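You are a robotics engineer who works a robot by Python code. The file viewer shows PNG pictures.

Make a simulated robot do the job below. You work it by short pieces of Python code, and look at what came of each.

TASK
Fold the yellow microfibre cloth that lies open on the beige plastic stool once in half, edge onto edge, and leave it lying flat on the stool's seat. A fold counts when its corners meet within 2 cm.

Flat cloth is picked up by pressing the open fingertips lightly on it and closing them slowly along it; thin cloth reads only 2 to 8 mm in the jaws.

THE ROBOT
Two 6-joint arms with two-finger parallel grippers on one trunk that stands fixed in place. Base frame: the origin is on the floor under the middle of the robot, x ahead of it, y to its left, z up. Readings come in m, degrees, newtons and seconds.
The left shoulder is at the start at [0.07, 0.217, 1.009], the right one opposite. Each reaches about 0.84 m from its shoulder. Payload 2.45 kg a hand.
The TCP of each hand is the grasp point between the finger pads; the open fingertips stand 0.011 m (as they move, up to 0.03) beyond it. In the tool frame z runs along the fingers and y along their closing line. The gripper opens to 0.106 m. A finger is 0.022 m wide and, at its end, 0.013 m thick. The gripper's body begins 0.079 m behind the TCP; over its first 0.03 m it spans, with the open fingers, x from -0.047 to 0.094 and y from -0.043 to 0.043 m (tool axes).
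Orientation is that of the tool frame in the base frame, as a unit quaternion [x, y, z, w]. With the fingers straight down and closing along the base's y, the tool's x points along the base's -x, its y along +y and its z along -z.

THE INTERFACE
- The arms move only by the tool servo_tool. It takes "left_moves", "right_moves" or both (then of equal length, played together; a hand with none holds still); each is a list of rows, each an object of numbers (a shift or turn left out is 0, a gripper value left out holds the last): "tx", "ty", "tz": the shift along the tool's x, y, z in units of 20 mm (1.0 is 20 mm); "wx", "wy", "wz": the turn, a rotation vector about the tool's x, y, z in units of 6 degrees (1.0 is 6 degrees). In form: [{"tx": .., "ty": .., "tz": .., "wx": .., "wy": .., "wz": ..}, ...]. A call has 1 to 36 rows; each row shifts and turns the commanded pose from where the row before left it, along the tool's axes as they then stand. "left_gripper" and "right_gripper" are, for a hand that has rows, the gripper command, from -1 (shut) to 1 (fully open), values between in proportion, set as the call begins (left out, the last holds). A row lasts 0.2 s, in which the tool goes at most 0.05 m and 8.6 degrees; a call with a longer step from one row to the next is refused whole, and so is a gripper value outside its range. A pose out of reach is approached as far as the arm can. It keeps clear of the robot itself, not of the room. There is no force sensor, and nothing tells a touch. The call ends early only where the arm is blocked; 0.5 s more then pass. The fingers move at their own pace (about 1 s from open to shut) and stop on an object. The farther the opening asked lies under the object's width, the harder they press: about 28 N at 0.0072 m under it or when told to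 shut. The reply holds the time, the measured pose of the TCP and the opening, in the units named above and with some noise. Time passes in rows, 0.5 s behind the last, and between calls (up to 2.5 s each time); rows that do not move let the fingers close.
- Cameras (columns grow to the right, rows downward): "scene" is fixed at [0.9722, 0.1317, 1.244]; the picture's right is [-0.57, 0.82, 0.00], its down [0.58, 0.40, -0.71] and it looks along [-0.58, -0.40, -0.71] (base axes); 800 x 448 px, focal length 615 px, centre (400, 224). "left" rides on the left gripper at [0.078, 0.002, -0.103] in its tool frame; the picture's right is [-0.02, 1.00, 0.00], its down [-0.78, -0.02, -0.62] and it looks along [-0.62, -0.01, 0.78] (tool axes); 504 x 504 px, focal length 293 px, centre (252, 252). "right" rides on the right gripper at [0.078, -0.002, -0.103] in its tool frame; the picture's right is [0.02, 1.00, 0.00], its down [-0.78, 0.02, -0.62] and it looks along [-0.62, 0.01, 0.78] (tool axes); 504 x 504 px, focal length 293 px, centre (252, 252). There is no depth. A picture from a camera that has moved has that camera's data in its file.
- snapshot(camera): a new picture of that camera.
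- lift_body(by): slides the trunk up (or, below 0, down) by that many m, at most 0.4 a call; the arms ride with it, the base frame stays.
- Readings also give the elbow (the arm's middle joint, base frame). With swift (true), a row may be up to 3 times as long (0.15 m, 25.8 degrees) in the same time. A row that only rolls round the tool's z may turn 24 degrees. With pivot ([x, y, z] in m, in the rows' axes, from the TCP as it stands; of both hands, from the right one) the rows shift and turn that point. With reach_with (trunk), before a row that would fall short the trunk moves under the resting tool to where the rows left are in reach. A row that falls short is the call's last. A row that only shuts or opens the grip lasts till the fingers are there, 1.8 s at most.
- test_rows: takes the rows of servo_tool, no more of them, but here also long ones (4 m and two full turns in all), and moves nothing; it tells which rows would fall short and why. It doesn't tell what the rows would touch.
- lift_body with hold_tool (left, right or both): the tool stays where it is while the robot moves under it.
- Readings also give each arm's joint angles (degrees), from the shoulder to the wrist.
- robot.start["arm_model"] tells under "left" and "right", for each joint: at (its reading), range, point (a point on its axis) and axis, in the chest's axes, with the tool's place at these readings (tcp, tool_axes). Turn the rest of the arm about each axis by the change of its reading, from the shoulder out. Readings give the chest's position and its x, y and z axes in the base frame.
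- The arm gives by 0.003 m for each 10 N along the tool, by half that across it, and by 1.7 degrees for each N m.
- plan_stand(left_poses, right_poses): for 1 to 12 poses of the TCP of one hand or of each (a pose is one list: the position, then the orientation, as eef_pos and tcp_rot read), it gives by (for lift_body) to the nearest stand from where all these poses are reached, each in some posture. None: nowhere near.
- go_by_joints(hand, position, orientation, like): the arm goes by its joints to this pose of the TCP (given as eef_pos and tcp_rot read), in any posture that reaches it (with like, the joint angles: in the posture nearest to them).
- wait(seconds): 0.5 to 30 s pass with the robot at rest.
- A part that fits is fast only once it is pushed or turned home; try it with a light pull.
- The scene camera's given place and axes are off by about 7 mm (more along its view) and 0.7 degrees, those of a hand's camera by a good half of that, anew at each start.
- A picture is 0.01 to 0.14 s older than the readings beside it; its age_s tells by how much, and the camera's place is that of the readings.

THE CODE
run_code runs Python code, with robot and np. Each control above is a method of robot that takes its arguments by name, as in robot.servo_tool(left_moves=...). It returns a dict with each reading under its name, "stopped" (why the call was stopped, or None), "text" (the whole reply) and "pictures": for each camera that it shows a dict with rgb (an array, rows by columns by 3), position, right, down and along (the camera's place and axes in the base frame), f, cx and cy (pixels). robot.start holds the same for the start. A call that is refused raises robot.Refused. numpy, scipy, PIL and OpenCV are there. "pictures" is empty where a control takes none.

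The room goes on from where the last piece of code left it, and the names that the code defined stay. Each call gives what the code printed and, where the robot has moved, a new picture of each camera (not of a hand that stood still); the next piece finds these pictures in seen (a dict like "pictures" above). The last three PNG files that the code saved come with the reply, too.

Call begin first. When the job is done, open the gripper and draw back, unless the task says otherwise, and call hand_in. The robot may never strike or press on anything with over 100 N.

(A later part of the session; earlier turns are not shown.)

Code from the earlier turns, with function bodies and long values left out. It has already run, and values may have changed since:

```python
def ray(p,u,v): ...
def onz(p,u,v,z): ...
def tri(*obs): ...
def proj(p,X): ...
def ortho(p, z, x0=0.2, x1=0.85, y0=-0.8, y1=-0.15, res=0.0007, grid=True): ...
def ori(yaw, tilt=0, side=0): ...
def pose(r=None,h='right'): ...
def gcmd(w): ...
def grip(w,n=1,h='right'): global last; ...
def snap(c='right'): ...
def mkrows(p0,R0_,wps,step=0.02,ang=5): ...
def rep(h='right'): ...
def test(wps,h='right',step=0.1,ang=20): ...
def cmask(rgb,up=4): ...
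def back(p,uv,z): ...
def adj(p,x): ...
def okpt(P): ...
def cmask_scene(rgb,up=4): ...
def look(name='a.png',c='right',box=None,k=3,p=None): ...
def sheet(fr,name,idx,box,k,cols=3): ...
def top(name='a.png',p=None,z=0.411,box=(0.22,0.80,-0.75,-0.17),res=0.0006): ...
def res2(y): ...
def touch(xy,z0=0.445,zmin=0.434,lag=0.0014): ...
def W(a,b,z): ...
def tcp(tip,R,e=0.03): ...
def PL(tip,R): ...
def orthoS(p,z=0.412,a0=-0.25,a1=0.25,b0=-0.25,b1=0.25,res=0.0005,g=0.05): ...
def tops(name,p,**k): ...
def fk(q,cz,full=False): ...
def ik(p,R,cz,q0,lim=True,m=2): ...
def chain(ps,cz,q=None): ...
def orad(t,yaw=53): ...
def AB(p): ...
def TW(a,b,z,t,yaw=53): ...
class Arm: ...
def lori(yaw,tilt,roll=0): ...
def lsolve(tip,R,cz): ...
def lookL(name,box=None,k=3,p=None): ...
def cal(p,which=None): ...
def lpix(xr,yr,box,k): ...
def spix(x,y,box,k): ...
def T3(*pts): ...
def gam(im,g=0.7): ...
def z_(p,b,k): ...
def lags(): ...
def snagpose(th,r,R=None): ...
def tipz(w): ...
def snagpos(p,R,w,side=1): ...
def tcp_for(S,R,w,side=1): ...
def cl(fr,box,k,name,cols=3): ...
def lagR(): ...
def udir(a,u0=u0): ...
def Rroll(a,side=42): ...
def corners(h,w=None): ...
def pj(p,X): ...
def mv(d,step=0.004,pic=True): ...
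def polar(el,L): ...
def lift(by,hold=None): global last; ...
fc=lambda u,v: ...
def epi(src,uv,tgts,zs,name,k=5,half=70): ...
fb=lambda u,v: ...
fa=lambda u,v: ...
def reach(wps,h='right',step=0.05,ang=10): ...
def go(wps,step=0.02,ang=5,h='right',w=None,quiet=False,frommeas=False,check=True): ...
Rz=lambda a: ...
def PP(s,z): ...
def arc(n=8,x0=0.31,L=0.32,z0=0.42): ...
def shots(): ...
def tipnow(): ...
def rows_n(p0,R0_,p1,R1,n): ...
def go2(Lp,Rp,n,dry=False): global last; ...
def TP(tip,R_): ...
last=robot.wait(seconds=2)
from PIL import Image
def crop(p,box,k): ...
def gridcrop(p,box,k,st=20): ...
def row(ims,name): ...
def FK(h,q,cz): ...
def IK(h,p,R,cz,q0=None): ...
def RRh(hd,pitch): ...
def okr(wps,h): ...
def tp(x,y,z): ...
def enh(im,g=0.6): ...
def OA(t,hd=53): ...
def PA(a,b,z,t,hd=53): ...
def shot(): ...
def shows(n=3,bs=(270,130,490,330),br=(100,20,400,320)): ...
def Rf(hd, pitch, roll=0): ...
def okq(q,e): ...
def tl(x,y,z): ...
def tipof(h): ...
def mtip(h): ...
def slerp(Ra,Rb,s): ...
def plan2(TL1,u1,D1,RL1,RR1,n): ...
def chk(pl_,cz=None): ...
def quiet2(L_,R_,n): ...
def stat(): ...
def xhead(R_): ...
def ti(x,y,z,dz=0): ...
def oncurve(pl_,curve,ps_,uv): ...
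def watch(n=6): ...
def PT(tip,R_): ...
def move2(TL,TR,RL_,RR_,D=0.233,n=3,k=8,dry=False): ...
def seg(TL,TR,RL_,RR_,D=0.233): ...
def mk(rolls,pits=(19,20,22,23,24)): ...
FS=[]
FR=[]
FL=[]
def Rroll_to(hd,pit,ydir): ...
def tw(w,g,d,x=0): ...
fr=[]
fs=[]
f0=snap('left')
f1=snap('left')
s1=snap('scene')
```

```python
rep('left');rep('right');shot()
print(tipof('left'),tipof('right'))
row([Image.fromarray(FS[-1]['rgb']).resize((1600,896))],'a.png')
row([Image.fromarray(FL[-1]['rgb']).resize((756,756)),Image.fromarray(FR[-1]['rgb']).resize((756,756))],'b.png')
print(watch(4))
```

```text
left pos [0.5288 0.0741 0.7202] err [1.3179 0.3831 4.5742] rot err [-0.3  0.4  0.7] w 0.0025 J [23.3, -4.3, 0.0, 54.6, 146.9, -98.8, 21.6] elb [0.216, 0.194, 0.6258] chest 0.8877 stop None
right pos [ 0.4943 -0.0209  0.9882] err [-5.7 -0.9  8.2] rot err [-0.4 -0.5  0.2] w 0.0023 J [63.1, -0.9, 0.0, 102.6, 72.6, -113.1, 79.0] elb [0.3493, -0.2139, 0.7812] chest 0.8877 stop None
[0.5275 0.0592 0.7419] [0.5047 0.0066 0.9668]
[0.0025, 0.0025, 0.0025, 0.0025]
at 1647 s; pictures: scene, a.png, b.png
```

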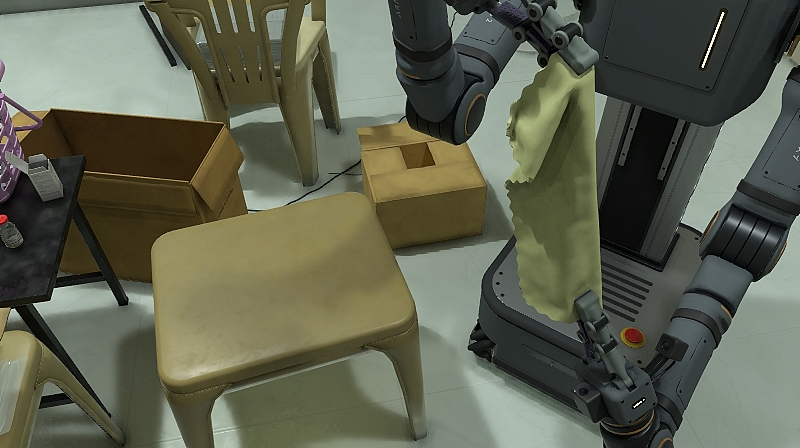

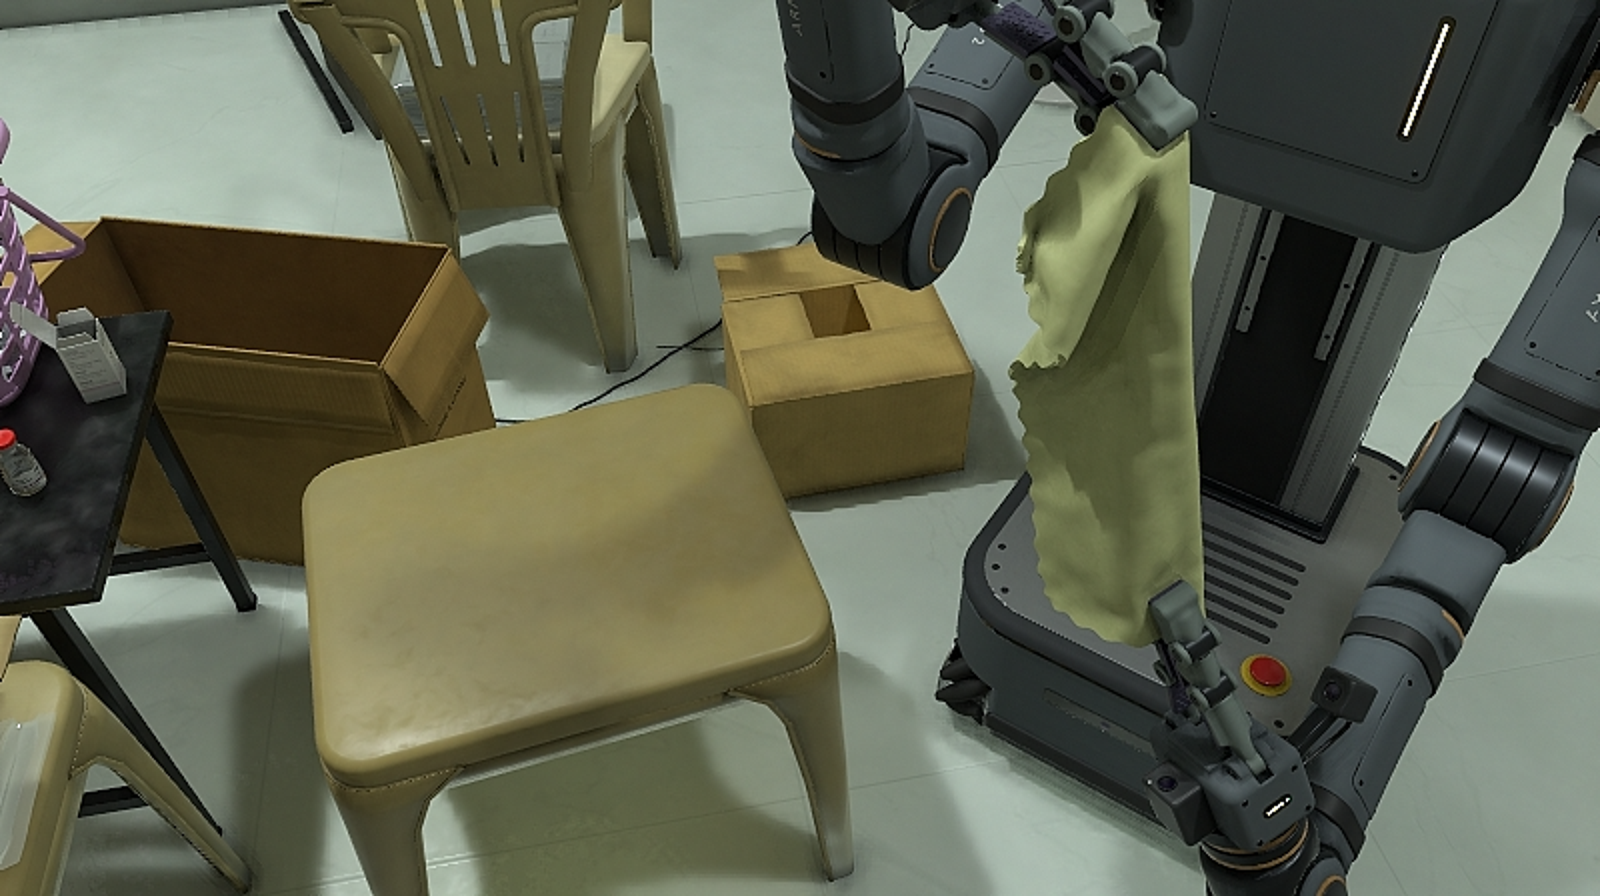

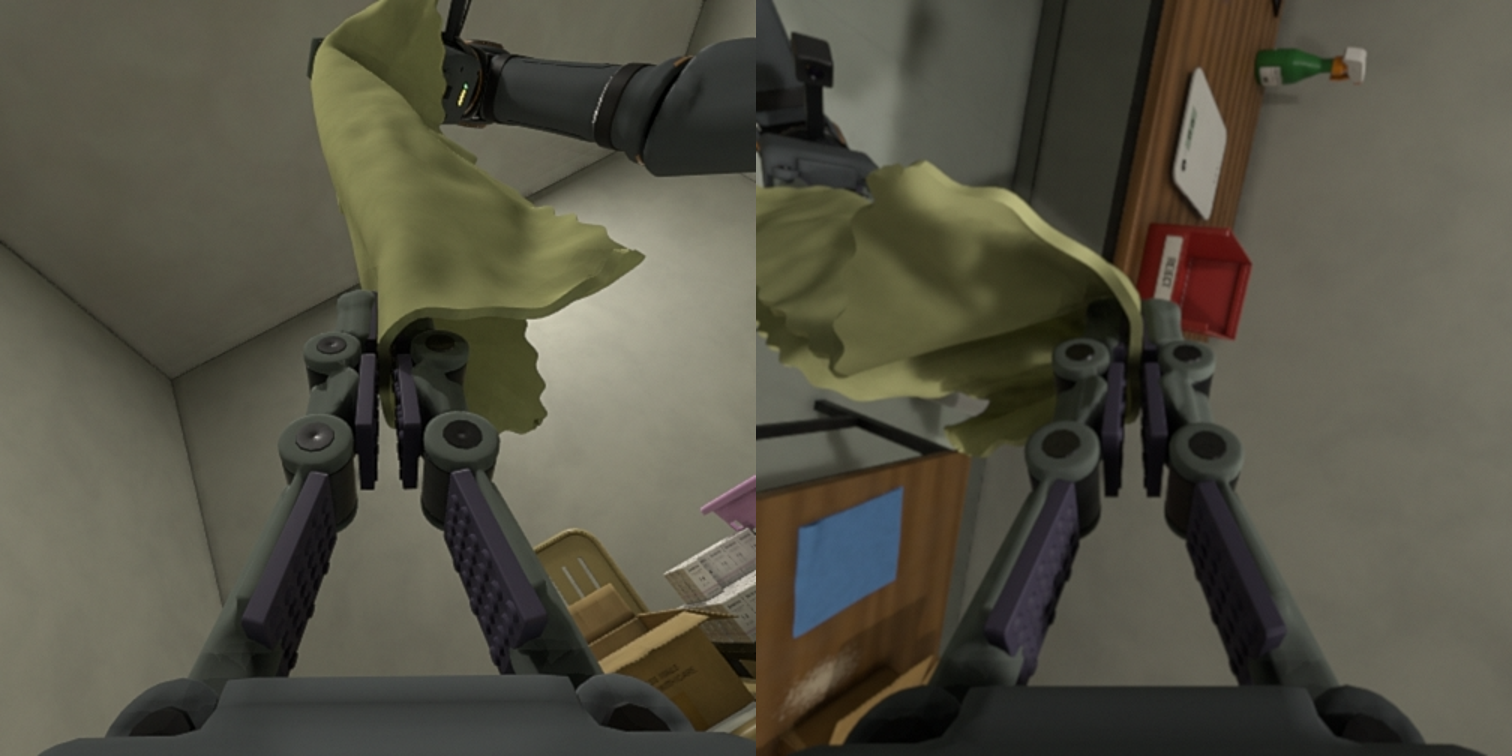

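```python
PL=plan2([0.49,-0.02,0.66],[-0.05,-1,0],0.228,Rf(-88,5,88),Rf(84,10,-80),6)
chk(PL)
for L_,R_ in PL: print(L_[0].round(3),R_[0].round(3))
def mk2(rolls,lrolls,pits=(19,20,22,23,24),D=0.231):
    return [seg([0.435,-0.08,0.52],[0.40,-0.31,0.52],Rf(-97,2,lrolls[0]),Rf(82,pits[0],rolls[0]),D),
     seg([0.44,-0.087,0.495],[0.405,-0.317,0.492],Rf(-97,2,lrolls[1]),Rf(82,pits[1],rolls[1]),D),
     seg([0.465,-0.098,0.475],[0.445,-0.33,0.473],Rf(-95,1,lrolls[2]),Rf(84,pits[2],rolls[2]),D),
     seg([0.483,-0.106,0.45],[0.473,-0.339,0.452],Rf(-92,0,lrolls[3]),Rf(86,pits[3],rolls[3]),D),
     seg([0.495,-0.112,0.428],[0.488,-0.345,0.436],Rf(-91,0,lrolls[4]),Rf(86,pits[4],rolls[4]),D)]
chk(mk2([-118,-112,-95,-72,-45],[82,75,50,30,12]),0.832)
```

```text
True [  24.   -1.    0.   55.  138. -100.   18.] True [  54.   15.    0.  106.   88. -105.   75.]
True [ 22.   1.   0.  61. 129. -97.  16.] True [ 43.  32.   0. 107. 103. -94.  66.]
True [ 20.   3.   0.  69. 120. -94.  16.] True [ 30.  47.   0. 105. 117. -86.  52.]
True [ 18.   4.   0.  78. 110. -91.  16.] True [ 19.  54.   0. 100. 127. -82.  36.]
True [ 15.   4.   0.  87.  99. -90.  18.] True [ 12.  54.   0.  92. 130. -85.  24.]
True [ 13.   2.   0.  96.  86. -90.  21.] True [ 10.  48.   0.  82. 127. -91.  15.]
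[0.522 0.065 0.705] [ 0.493 -0.082  0.947]
[0.517 0.056 0.696] [ 0.488 -0.139  0.904]
[0.51  0.046 0.687] [ 0.483 -0.188  0.852]
[0.504 0.035 0.679] [ 0.48  -0.229  0.794]
[0.497 0.023 0.671] [ 0.477 -0.258  0.731]
[0.489 0.01  0.663] [ 0.476 -0.277  0.665]
True [  8.  -8.   0.  84.  80. -96.  10.] True [-15.  65.   0.  85. 139. -82. -43.]
True [ 10.  -9.   0.  77.  79. -95.  12.] True [ -9.  58.   0.  79. 130. -86. -36.]
True [ 15.  -9.   0.  67.  80. -91.  32.] True [  9.  47.   0.  64. 113. -98. -18.]
True [ 18.  -9.   0.  56.  82. -87.  45.] True [  23.   40.    0.   46.   99. -106.   -2.]
True [ 23.  -9.   0.  45.  83. -85.  56.] True [  33.   37.    0.   33.   90. -107.   18.]
at 1647 s; pictures: none, as the robot has not moved
```

```python
for L_,R_ in PL[:3]:
    quiet2(L_,R_,9); stat()
shot()
row([Image.fromarray(FL[-1]['rgb']).resize((756,756)),Image.fromarray(FR[-1]['rgb']).resize((756,756))],'b.png')
```

```text
D 0.2351 cmdD 0.2315 w 0.0025 0.0023 None
D 0.2355 cmdD 0.2308 w 0.0025 0.0023 None
D 0.2371 cmdD 0.2301 w 0.0025 0.0023 None
at 1655 s; pictures: scene, right, left, b.png
```

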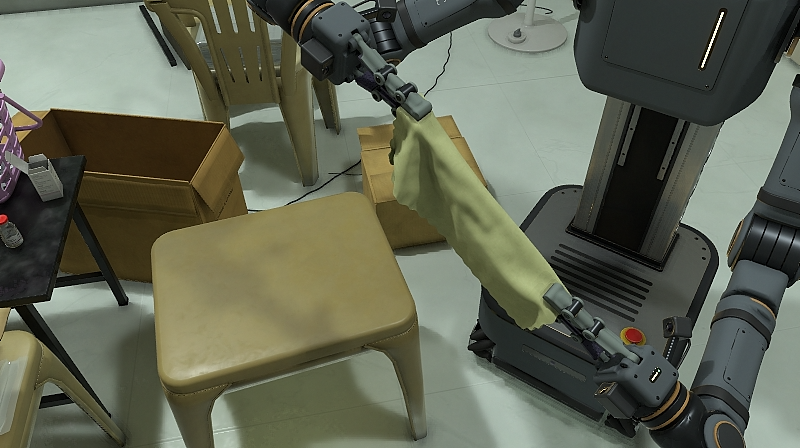

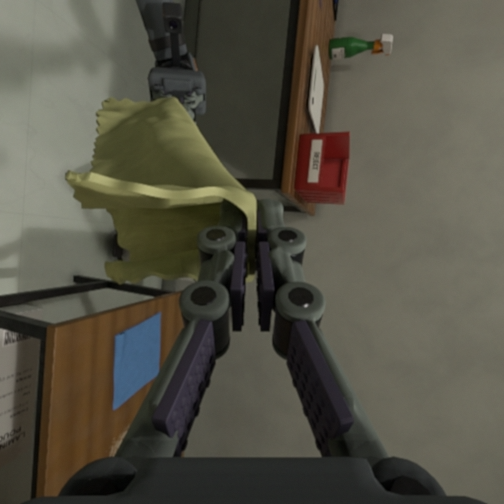

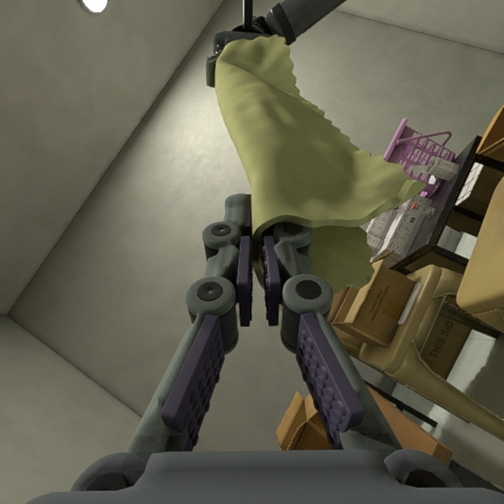

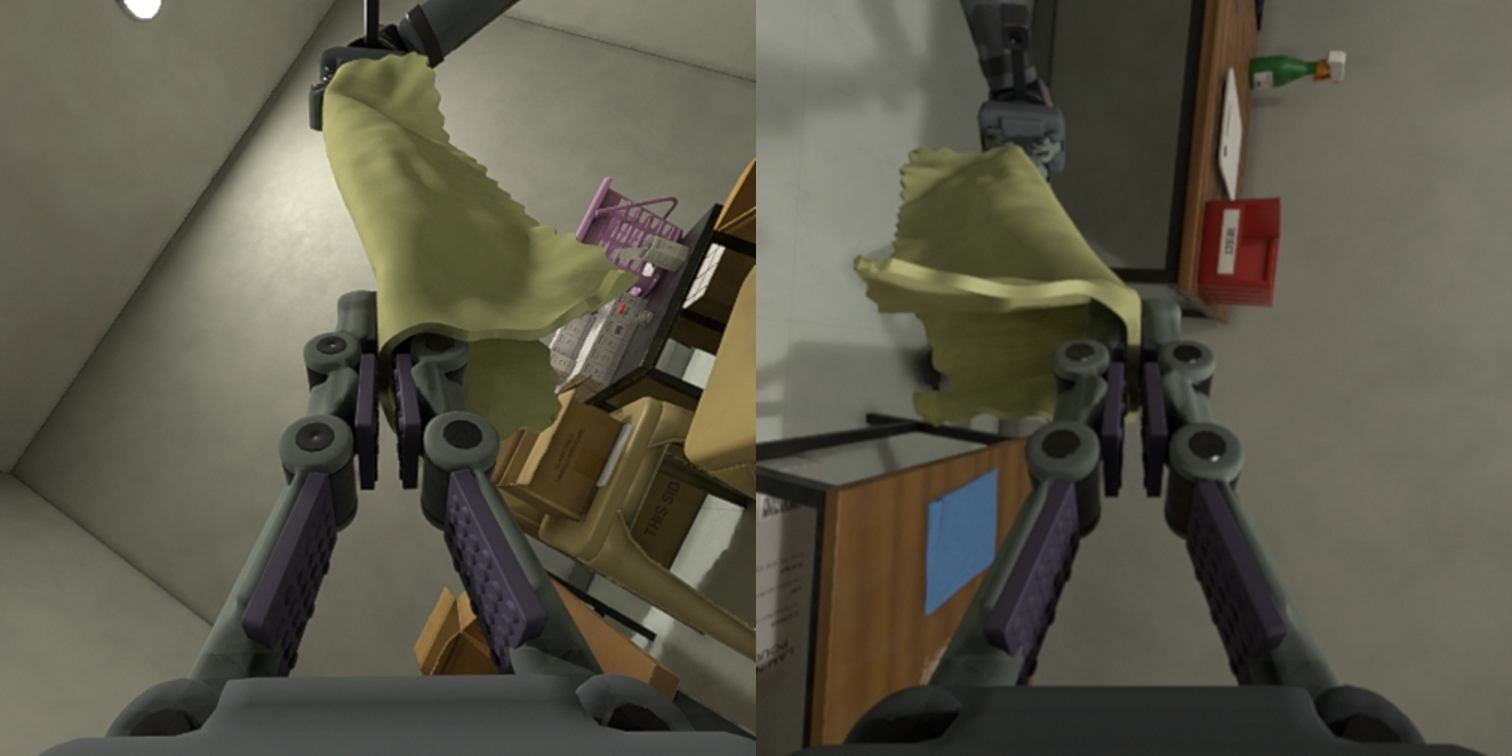

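```python
for L_,R_ in PL[3:]:
    quiet2(L_,R_,9); stat()
shot()
row([gridcrop(FS[-1],(380,120,680,380),4)],'a.png')
row([Image.fromarray(FL[-1]['rgb']).resize((756,756)),Image.fromarray(FR[-1]['rgb']).resize((756,756))],'b.png')
```

```text
D 0.2338 cmdD 0.2294 w 0.0025 0.0023 None
D 0.2329 cmdD 0.2287 w 0.0025 0.0023 None
D 0.23 cmdD 0.228 w 0.0025 0.0023 None
at 1662 s; pictures: scene, right, left, a.png, b.png
```

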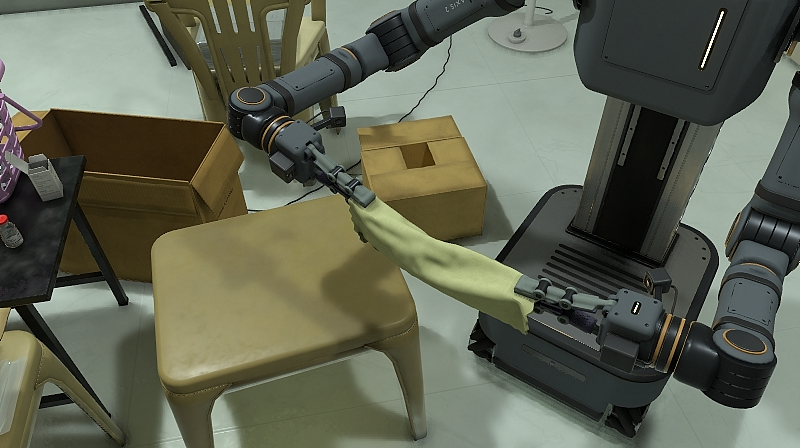

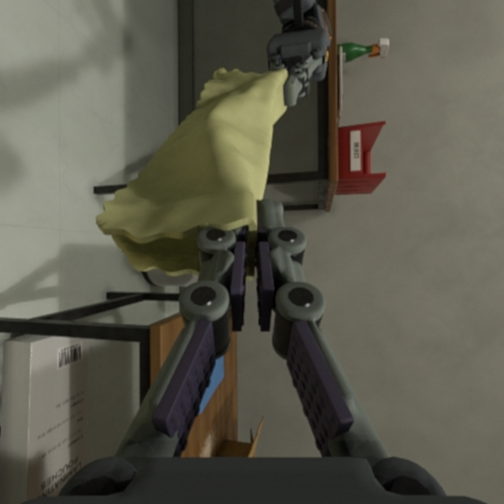

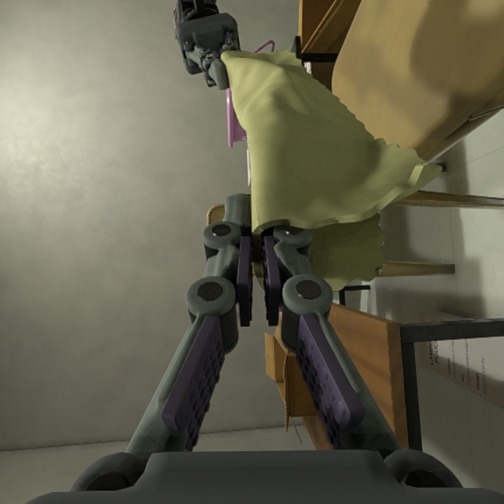

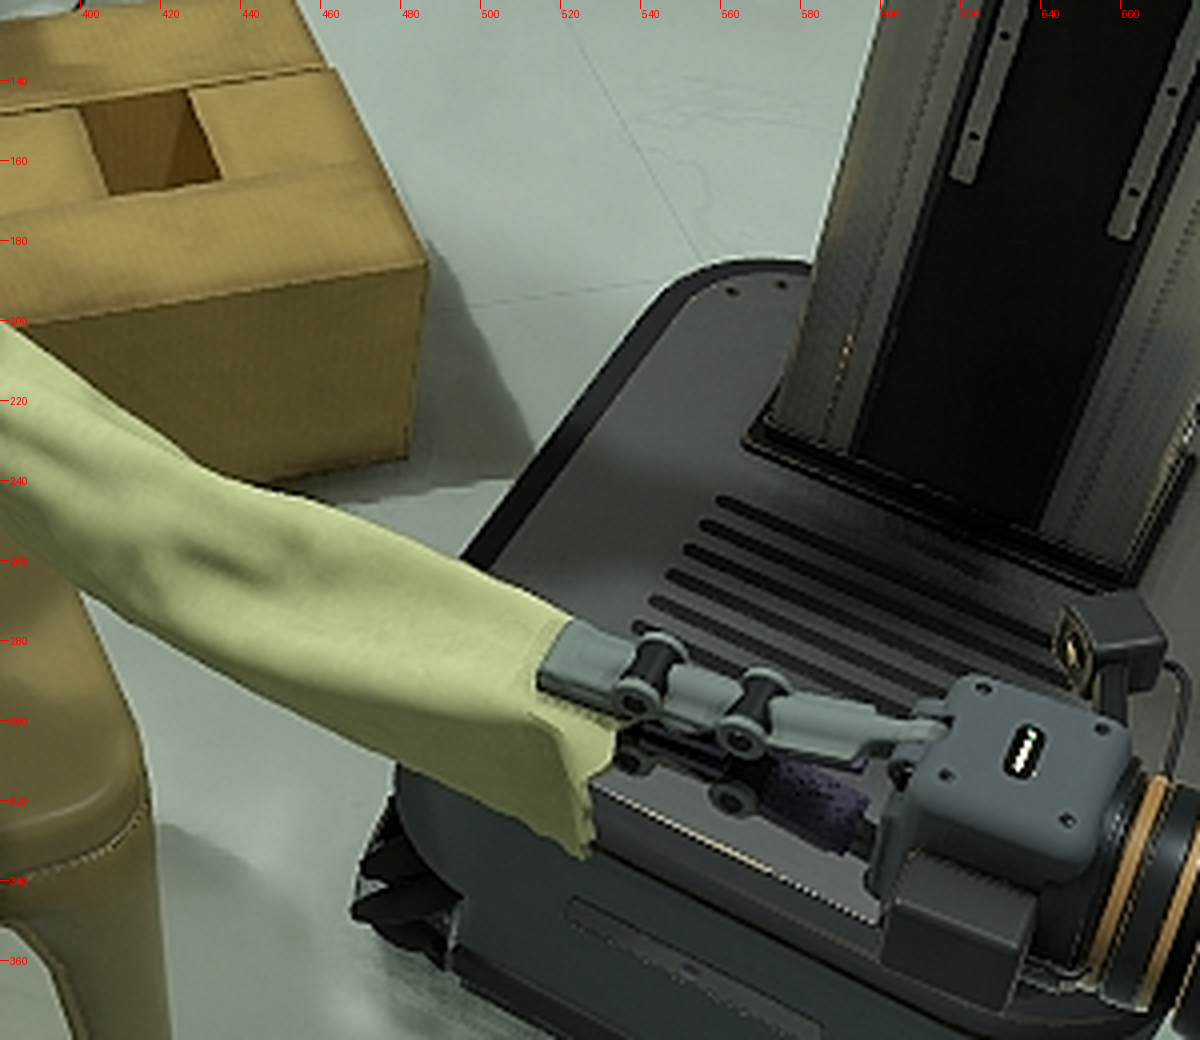

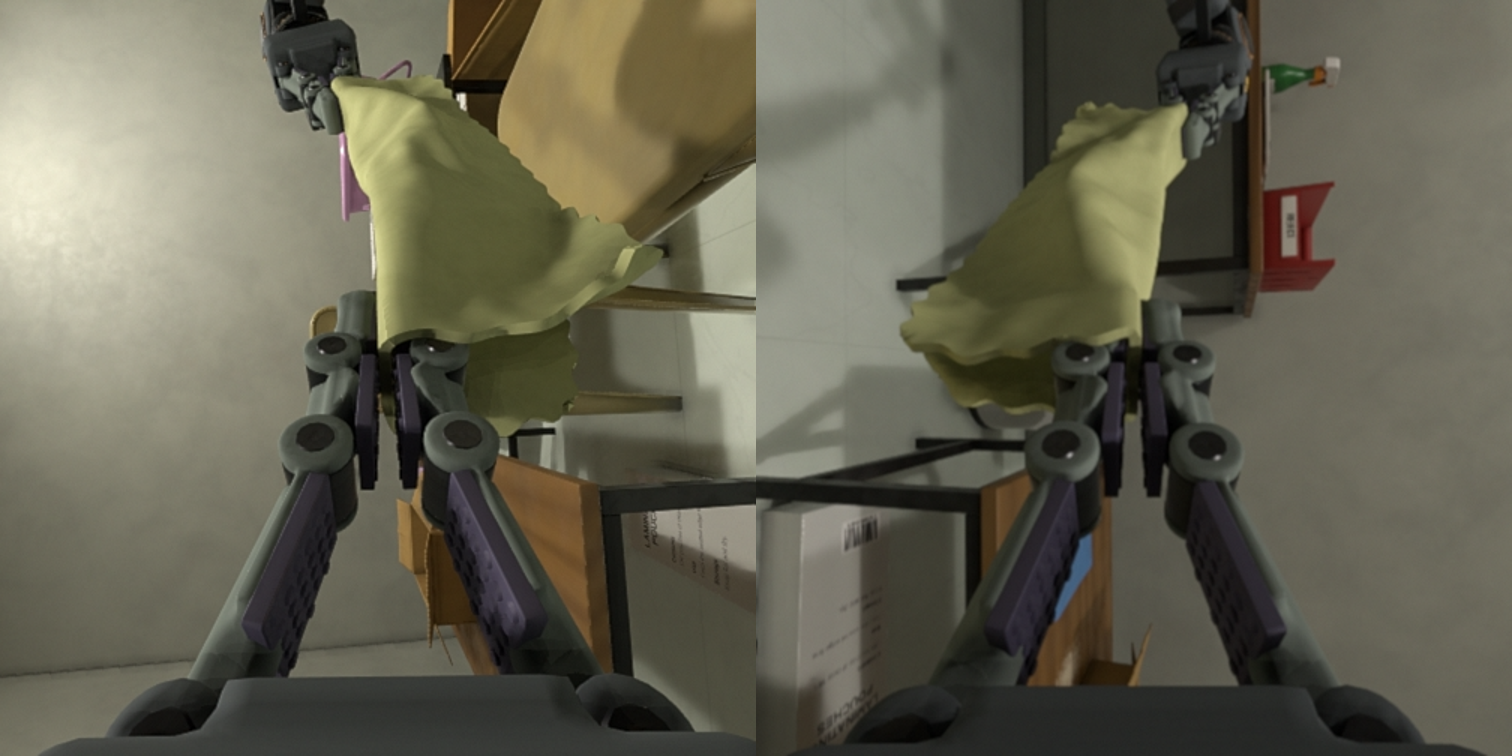

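```python
L_,R_=plan2([0.49,-0.02,0.66],[-0.05,-1,0],0.233,Rf(-88,5,88),Rf(84,10,-80),1)[0]
quiet2(L_,R_,4); stat(); shot()
row([gridcrop(FL[-1],(240,130,480,320),4),gridcrop(FR[-1],(170,30,320,180),5)],'a.png')
row([gridcrop(FS[-1],(330,170,570,350),5)],'b.png')
```

```text
D 0.2353 cmdD 0.233 w 0.0025 0.0023 None
at 1663 s; pictures: scene, right, a.png, b.png
```

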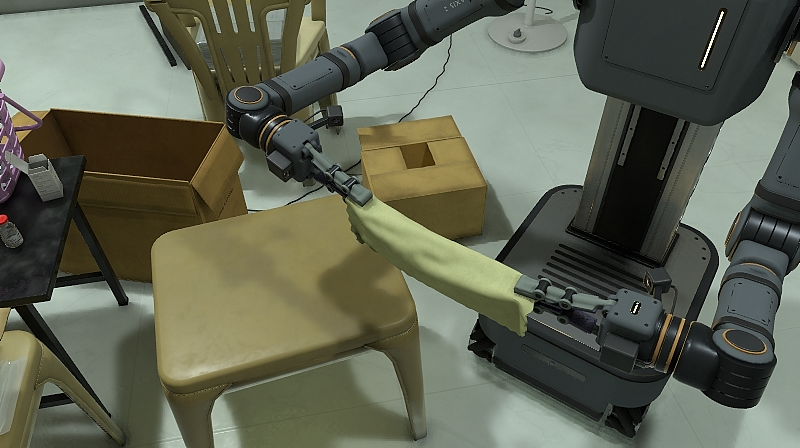

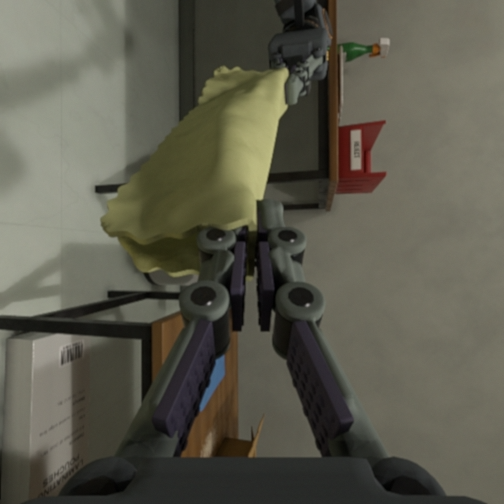

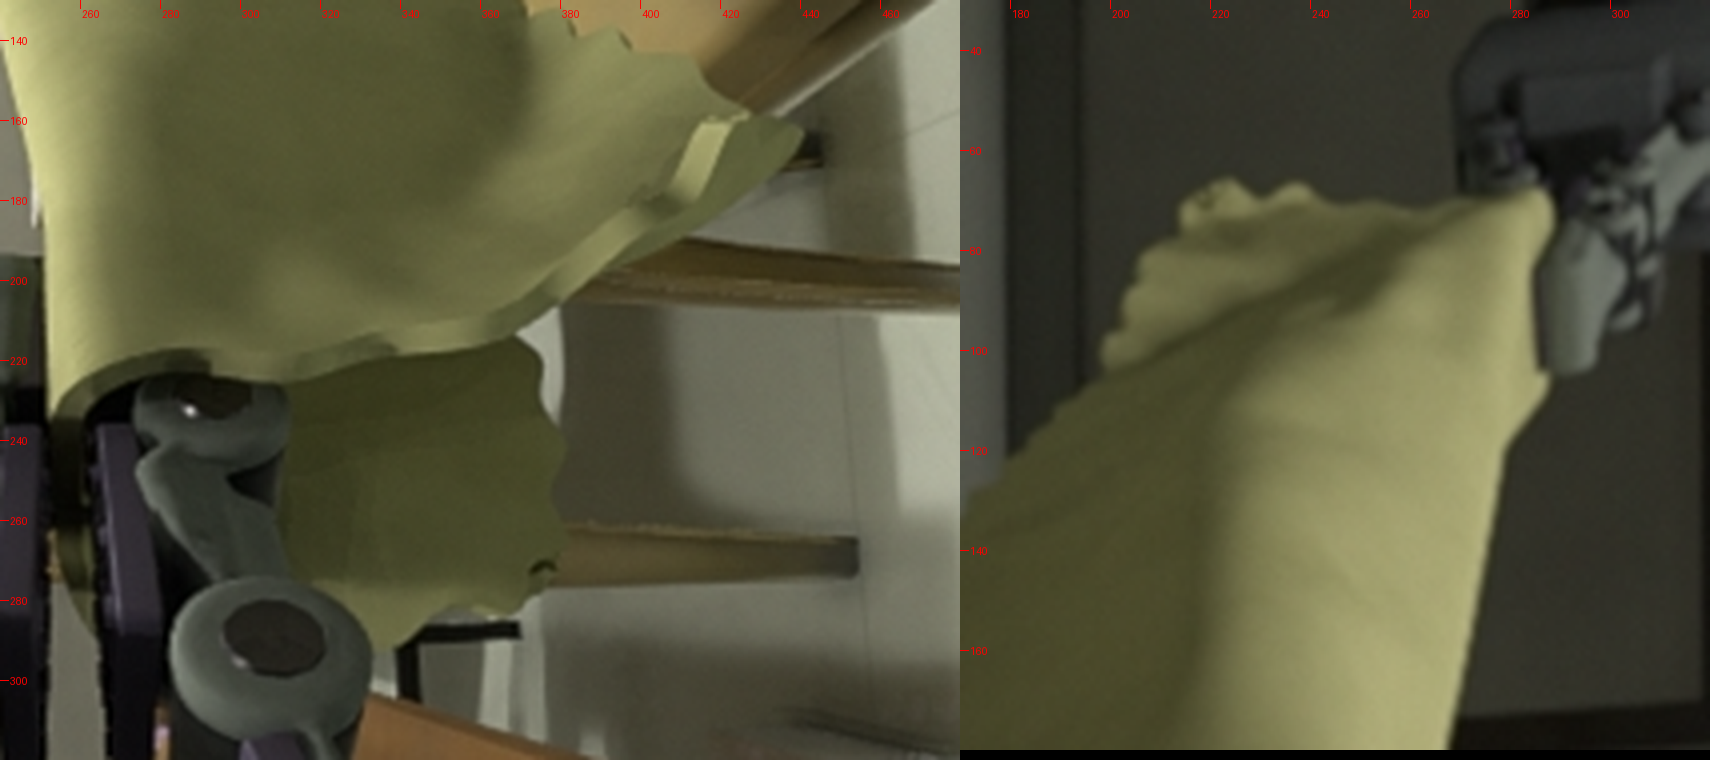

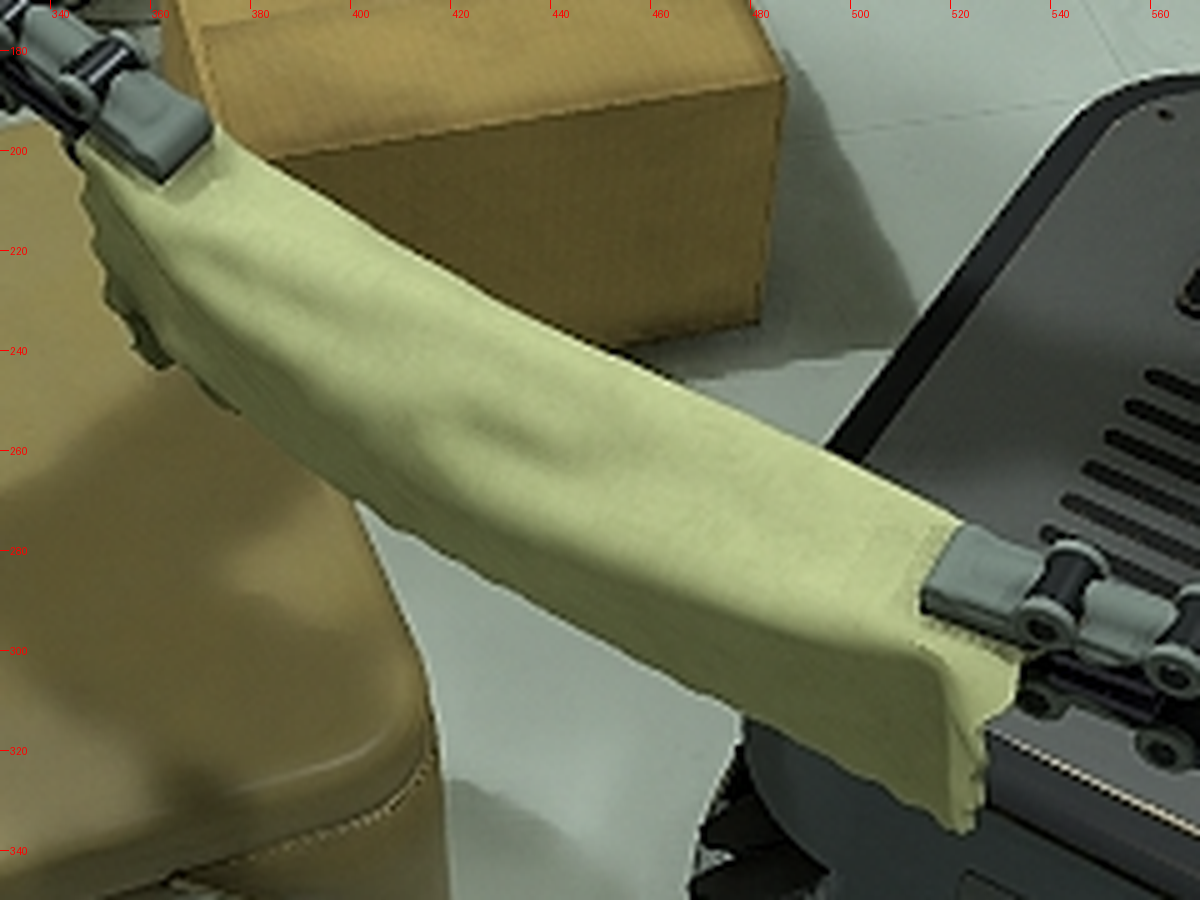

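```python
pl=FL[-1]; ps=cal(FS[-1],'scene'); pr=cal(FR[-1],'right')
print('tip',mtip('left'))
for uv in [(378,274),(381,262),(370,283)]:
    print('K4',uv,tri((pl,*uv),(ps,523,336)))
for uv,uv2 in [((441,162),(215,73)),((441,162),(222,67)),((422,160),(222,67)),((422,160),(224,66)),((405,180),(237,67))]:
    print('K3',uv,tri((pl,*uv),(pr,*uv2)))
```

```text
tip [ 0.4921 -0.0218  0.6646]
K4 (378, 274) (array([0.5154, 0.005 , 0.6014]), [np.float64(0.0028151589605545876), np.float64(0.002815158960554608)])
K4 (381, 262) (array([0.5118, 0.0025, 0.5984]), [np.float64(0.0006605519305752478), np.float64(0.0006605519305752194)])
K4 (370, 283) (array([0.5192, 0.0066, 0.6058]), [np.float64(0.0036724212312369844), np.float64(0.003672421231236952)])
K3 (441, 162) (array([ 0.4641, -0.0029,  0.5881]), [np.float64(0.0043923305081619264), np.float64(0.0043923305081619134)])
K3 (441, 162) (array([0.4607, 0.0052, 0.5949]), [np.float64(0.0048266494825351435), np.float64(0.004826649482535242)])
K3 (422, 160) (array([ 0.461 , -0.0011,  0.5976]), [np.float64(0.0030131566781670064), np.float64(0.0030131566781670675)])
K3 (422, 160) (array([0.4604, 0.0009, 0.5993]), [np.float64(0.003415377057077227), np.float64(0.0034153770570774077)])
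K3 (405, 180) (array([0.4647, 0.0103, 0.6106]), [np.float64(0.004361675029919697), np.float64(0.004361675029919619)])
at 1663 s; pictures: none, as the robot has not moved
```

```python
p,R_=pose(last,'left'); p=np.array(p)
def ontool(pic,u,v,zt,p=p,R_=R_):
    o,d=ray(pic,u,v); o=R_.inv().apply(o-p); d=R_.inv().apply(d); return o+d*(zt-o[2])/d[2]
ed=[(256,238),(260,229),(270,222),(283,219),(292,220),(312,223),(335,216),(362,212),(380,201),(400,184),(408,178),(422,160)]
for zt in (0.0,0.004,0.008):
    P=np.array([ontool(pl,u,v,zt) for u,v in ed]); s=np.r_[0,np.cumsum(np.linalg.norm(np.diff(P,axis=0),axis=1))]
    print(zt); print((np.c_[P[:,:2],s]*1000).round(0).T)
row([enh(gridcrop(FL[-1],(235,140,455,310),7))],'a.png')
```

```text
0.0
[[ 2.  6. 10. 11. 11.  9. 12. 14. 19. 26. 29. 36.]
 [ 2.  4.  8. 14. 18. 26. 35. 46. 52. 58. 60. 63.]
 [ 0.  5. 11. 16. 20. 29. 38. 49. 57. 67. 70. 77.]]
0.004
[[-1.  4.  7.  9.  8.  6. 10. 12. 17. 24. 27. 34.]
 [ 2.  4.  9. 14. 18. 27. 37. 48. 54. 60. 63. 66.]
 [ 0.  5. 11. 17. 21. 30. 40. 51. 59. 69. 73. 80.]]
0.008
[[-4.  1.  5.  6.  6.  4.  7.  9. 15. 22. 25. 32.]
 [ 2.  4.  9. 15. 19. 28. 38. 49. 56. 62. 65. 68.]
 [ 0.  5. 11. 17. 21. 31. 41. 53. 62. 72. 75. 83.]]
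at 1663 s; pictures: a.png
```

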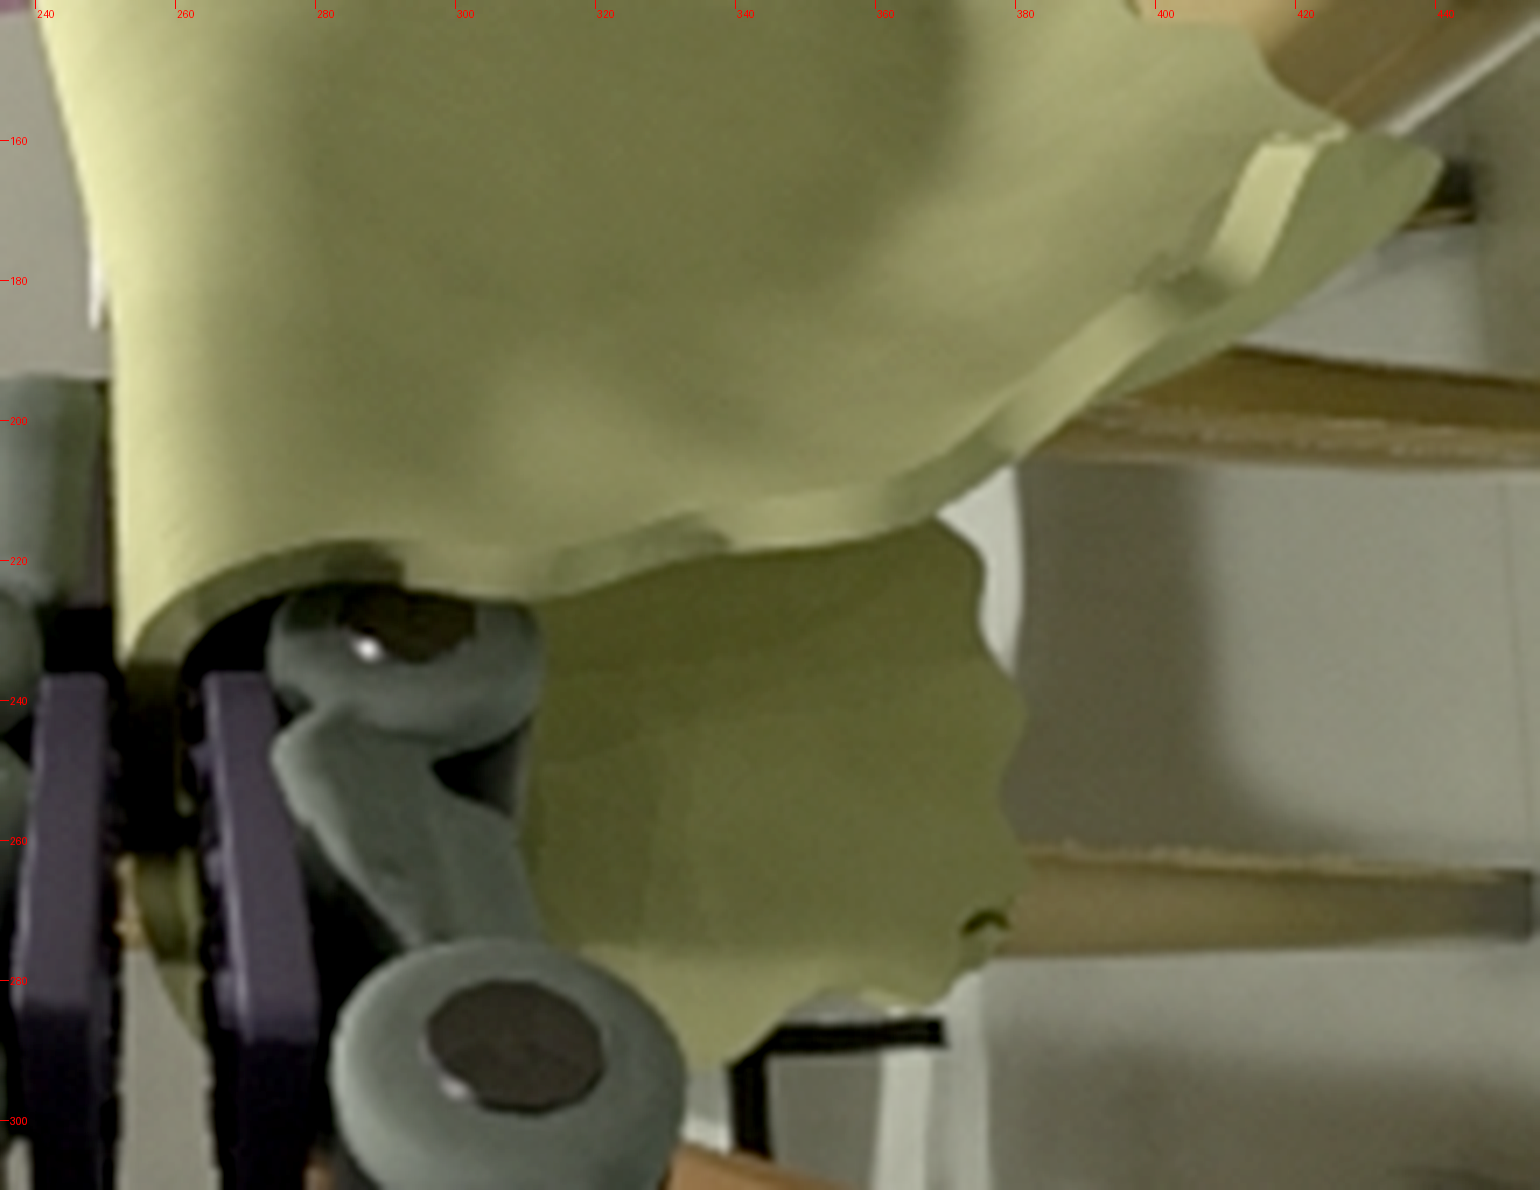

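```python
row([enh(gridcrop(FR[-1],(80,170,280,320),7))],'a.png')
row([enh(gridcrop(FL[-1],(200,30,330,130),8)),enh(gridcrop(FS[-1],(330,190,400,270),9))],'b.png')
```

```text
at 1663 s; pictures: a.png, b.png
```

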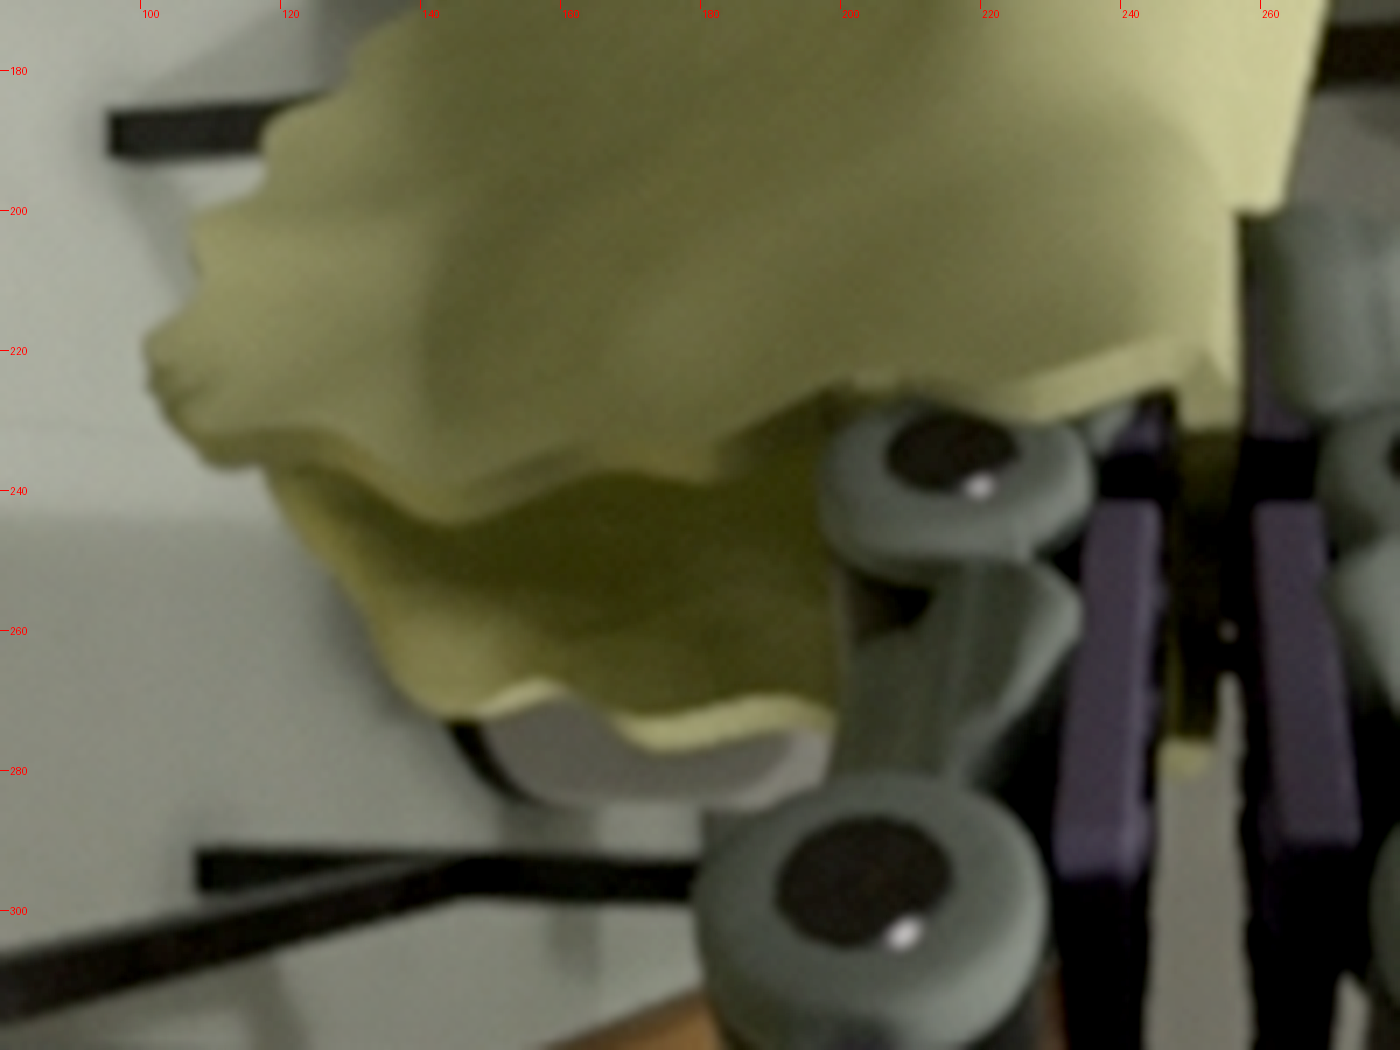

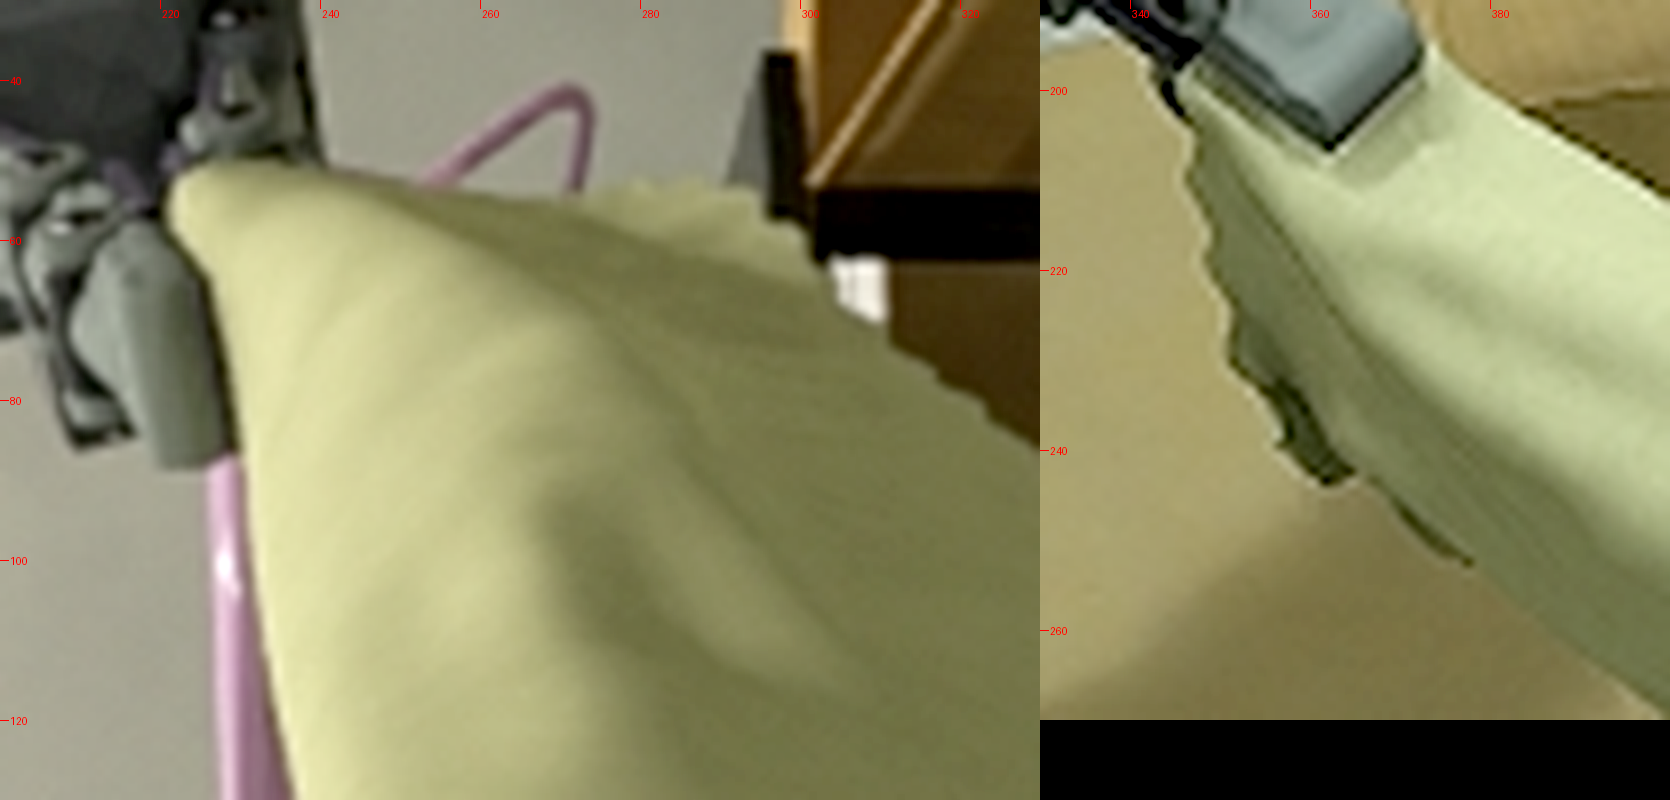

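```python
lift(0.832-last['chest position'][2]); stat()
LAY2=mk2([-118,-112,-95,-72,-45],[80,72,45,24,6],D=0.233)
chk(LAY2)
print(tipof('left'),tipof('right'))
# intermediate pose, keeps the distance
mid=plan2(LAY2[0][0][0]+LAY2[0][0][1].apply([0,0,0.03]),(LAY2[0][1][0]+LAY2[0][1][1].apply([0,0,0.03]))-(LAY2[0][0][0]+LAY2[0][0][1].apply([0,0,0.03])),0.233,LAY2[0][0][1],LAY2[0][1][1],2)
chk(mid)
quiet2(*mid[0],9); stat()
quiet2(*mid[1],9); stat(); shot()
row([gridcrop(FS[-1],(300,150,600,370),4)],'a.png')
```

```text
lifted -0.05669999999999997 None
left pos [0.4905 0.0079 0.6116] err [ 1.543  -1.9676  5.6853] rot err [-0.3 -0.1  0.6] w 0.0025 J [13.0, 1.7, 0.0, 96.8, 86.5, -88.9, 21.9] elb [0.1671, 0.2268, 0.5484] chest 0.8319 stop None
right pos [ 0.4724 -0.2859  0.6199] err [-2.8763 -3.8083 11.3906] rot err [-0.5 -0.1  0.3] w 0.0023 J [9.4, 50.5, 0.0, 83.4, 129.4, -90.2, 14.7] elb [0.1259, -0.4464, 0.6527] chest 0.8319 stop None
D 0.2352 cmdD 0.233 w 0.0025 0.0023 None
True [  8.  -8.   0.  84.  80. -96.  12.] True [-15.  66.   0.  85. 140. -82. -43.]
True [ 10.  -9.   0.  77.  79. -95.  15.] True [ -9.  58.   0.  79. 131. -87. -37.]
True [ 15.  -9.   0.  67.  80. -91.  37.] True [  9.  47.   0.  63. 113. -99. -19.]
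True [ 18.  -9.   0.  56.  82. -87.  51.] True [  24.   40.    0.   46.   99. -106.   -2.]
True [ 23.  -9.   0.  45.  83. -85.  62.] True [  33.   37.    0.   32.   89. -108.   17.]
[ 0.49   -0.02    0.6033] [ 0.4784 -0.2527  0.6033]
True [ 10.  -4.   0.  91.  83. -93.  17.] True [ -1.  56.   0.  83. 132. -89. -13.]
True [  8.  -8.   0.  84.  80. -96.  12.] True [-15.  66.   0.  85. 140. -82. -43.]
D 0.234 cmdD 0.233 w 0.0025 0.0023 None
D 0.2372 cmdD 0.233 w 0.0025 0.0023 None
at 1670 s; pictures: scene, right, left, a.png
```

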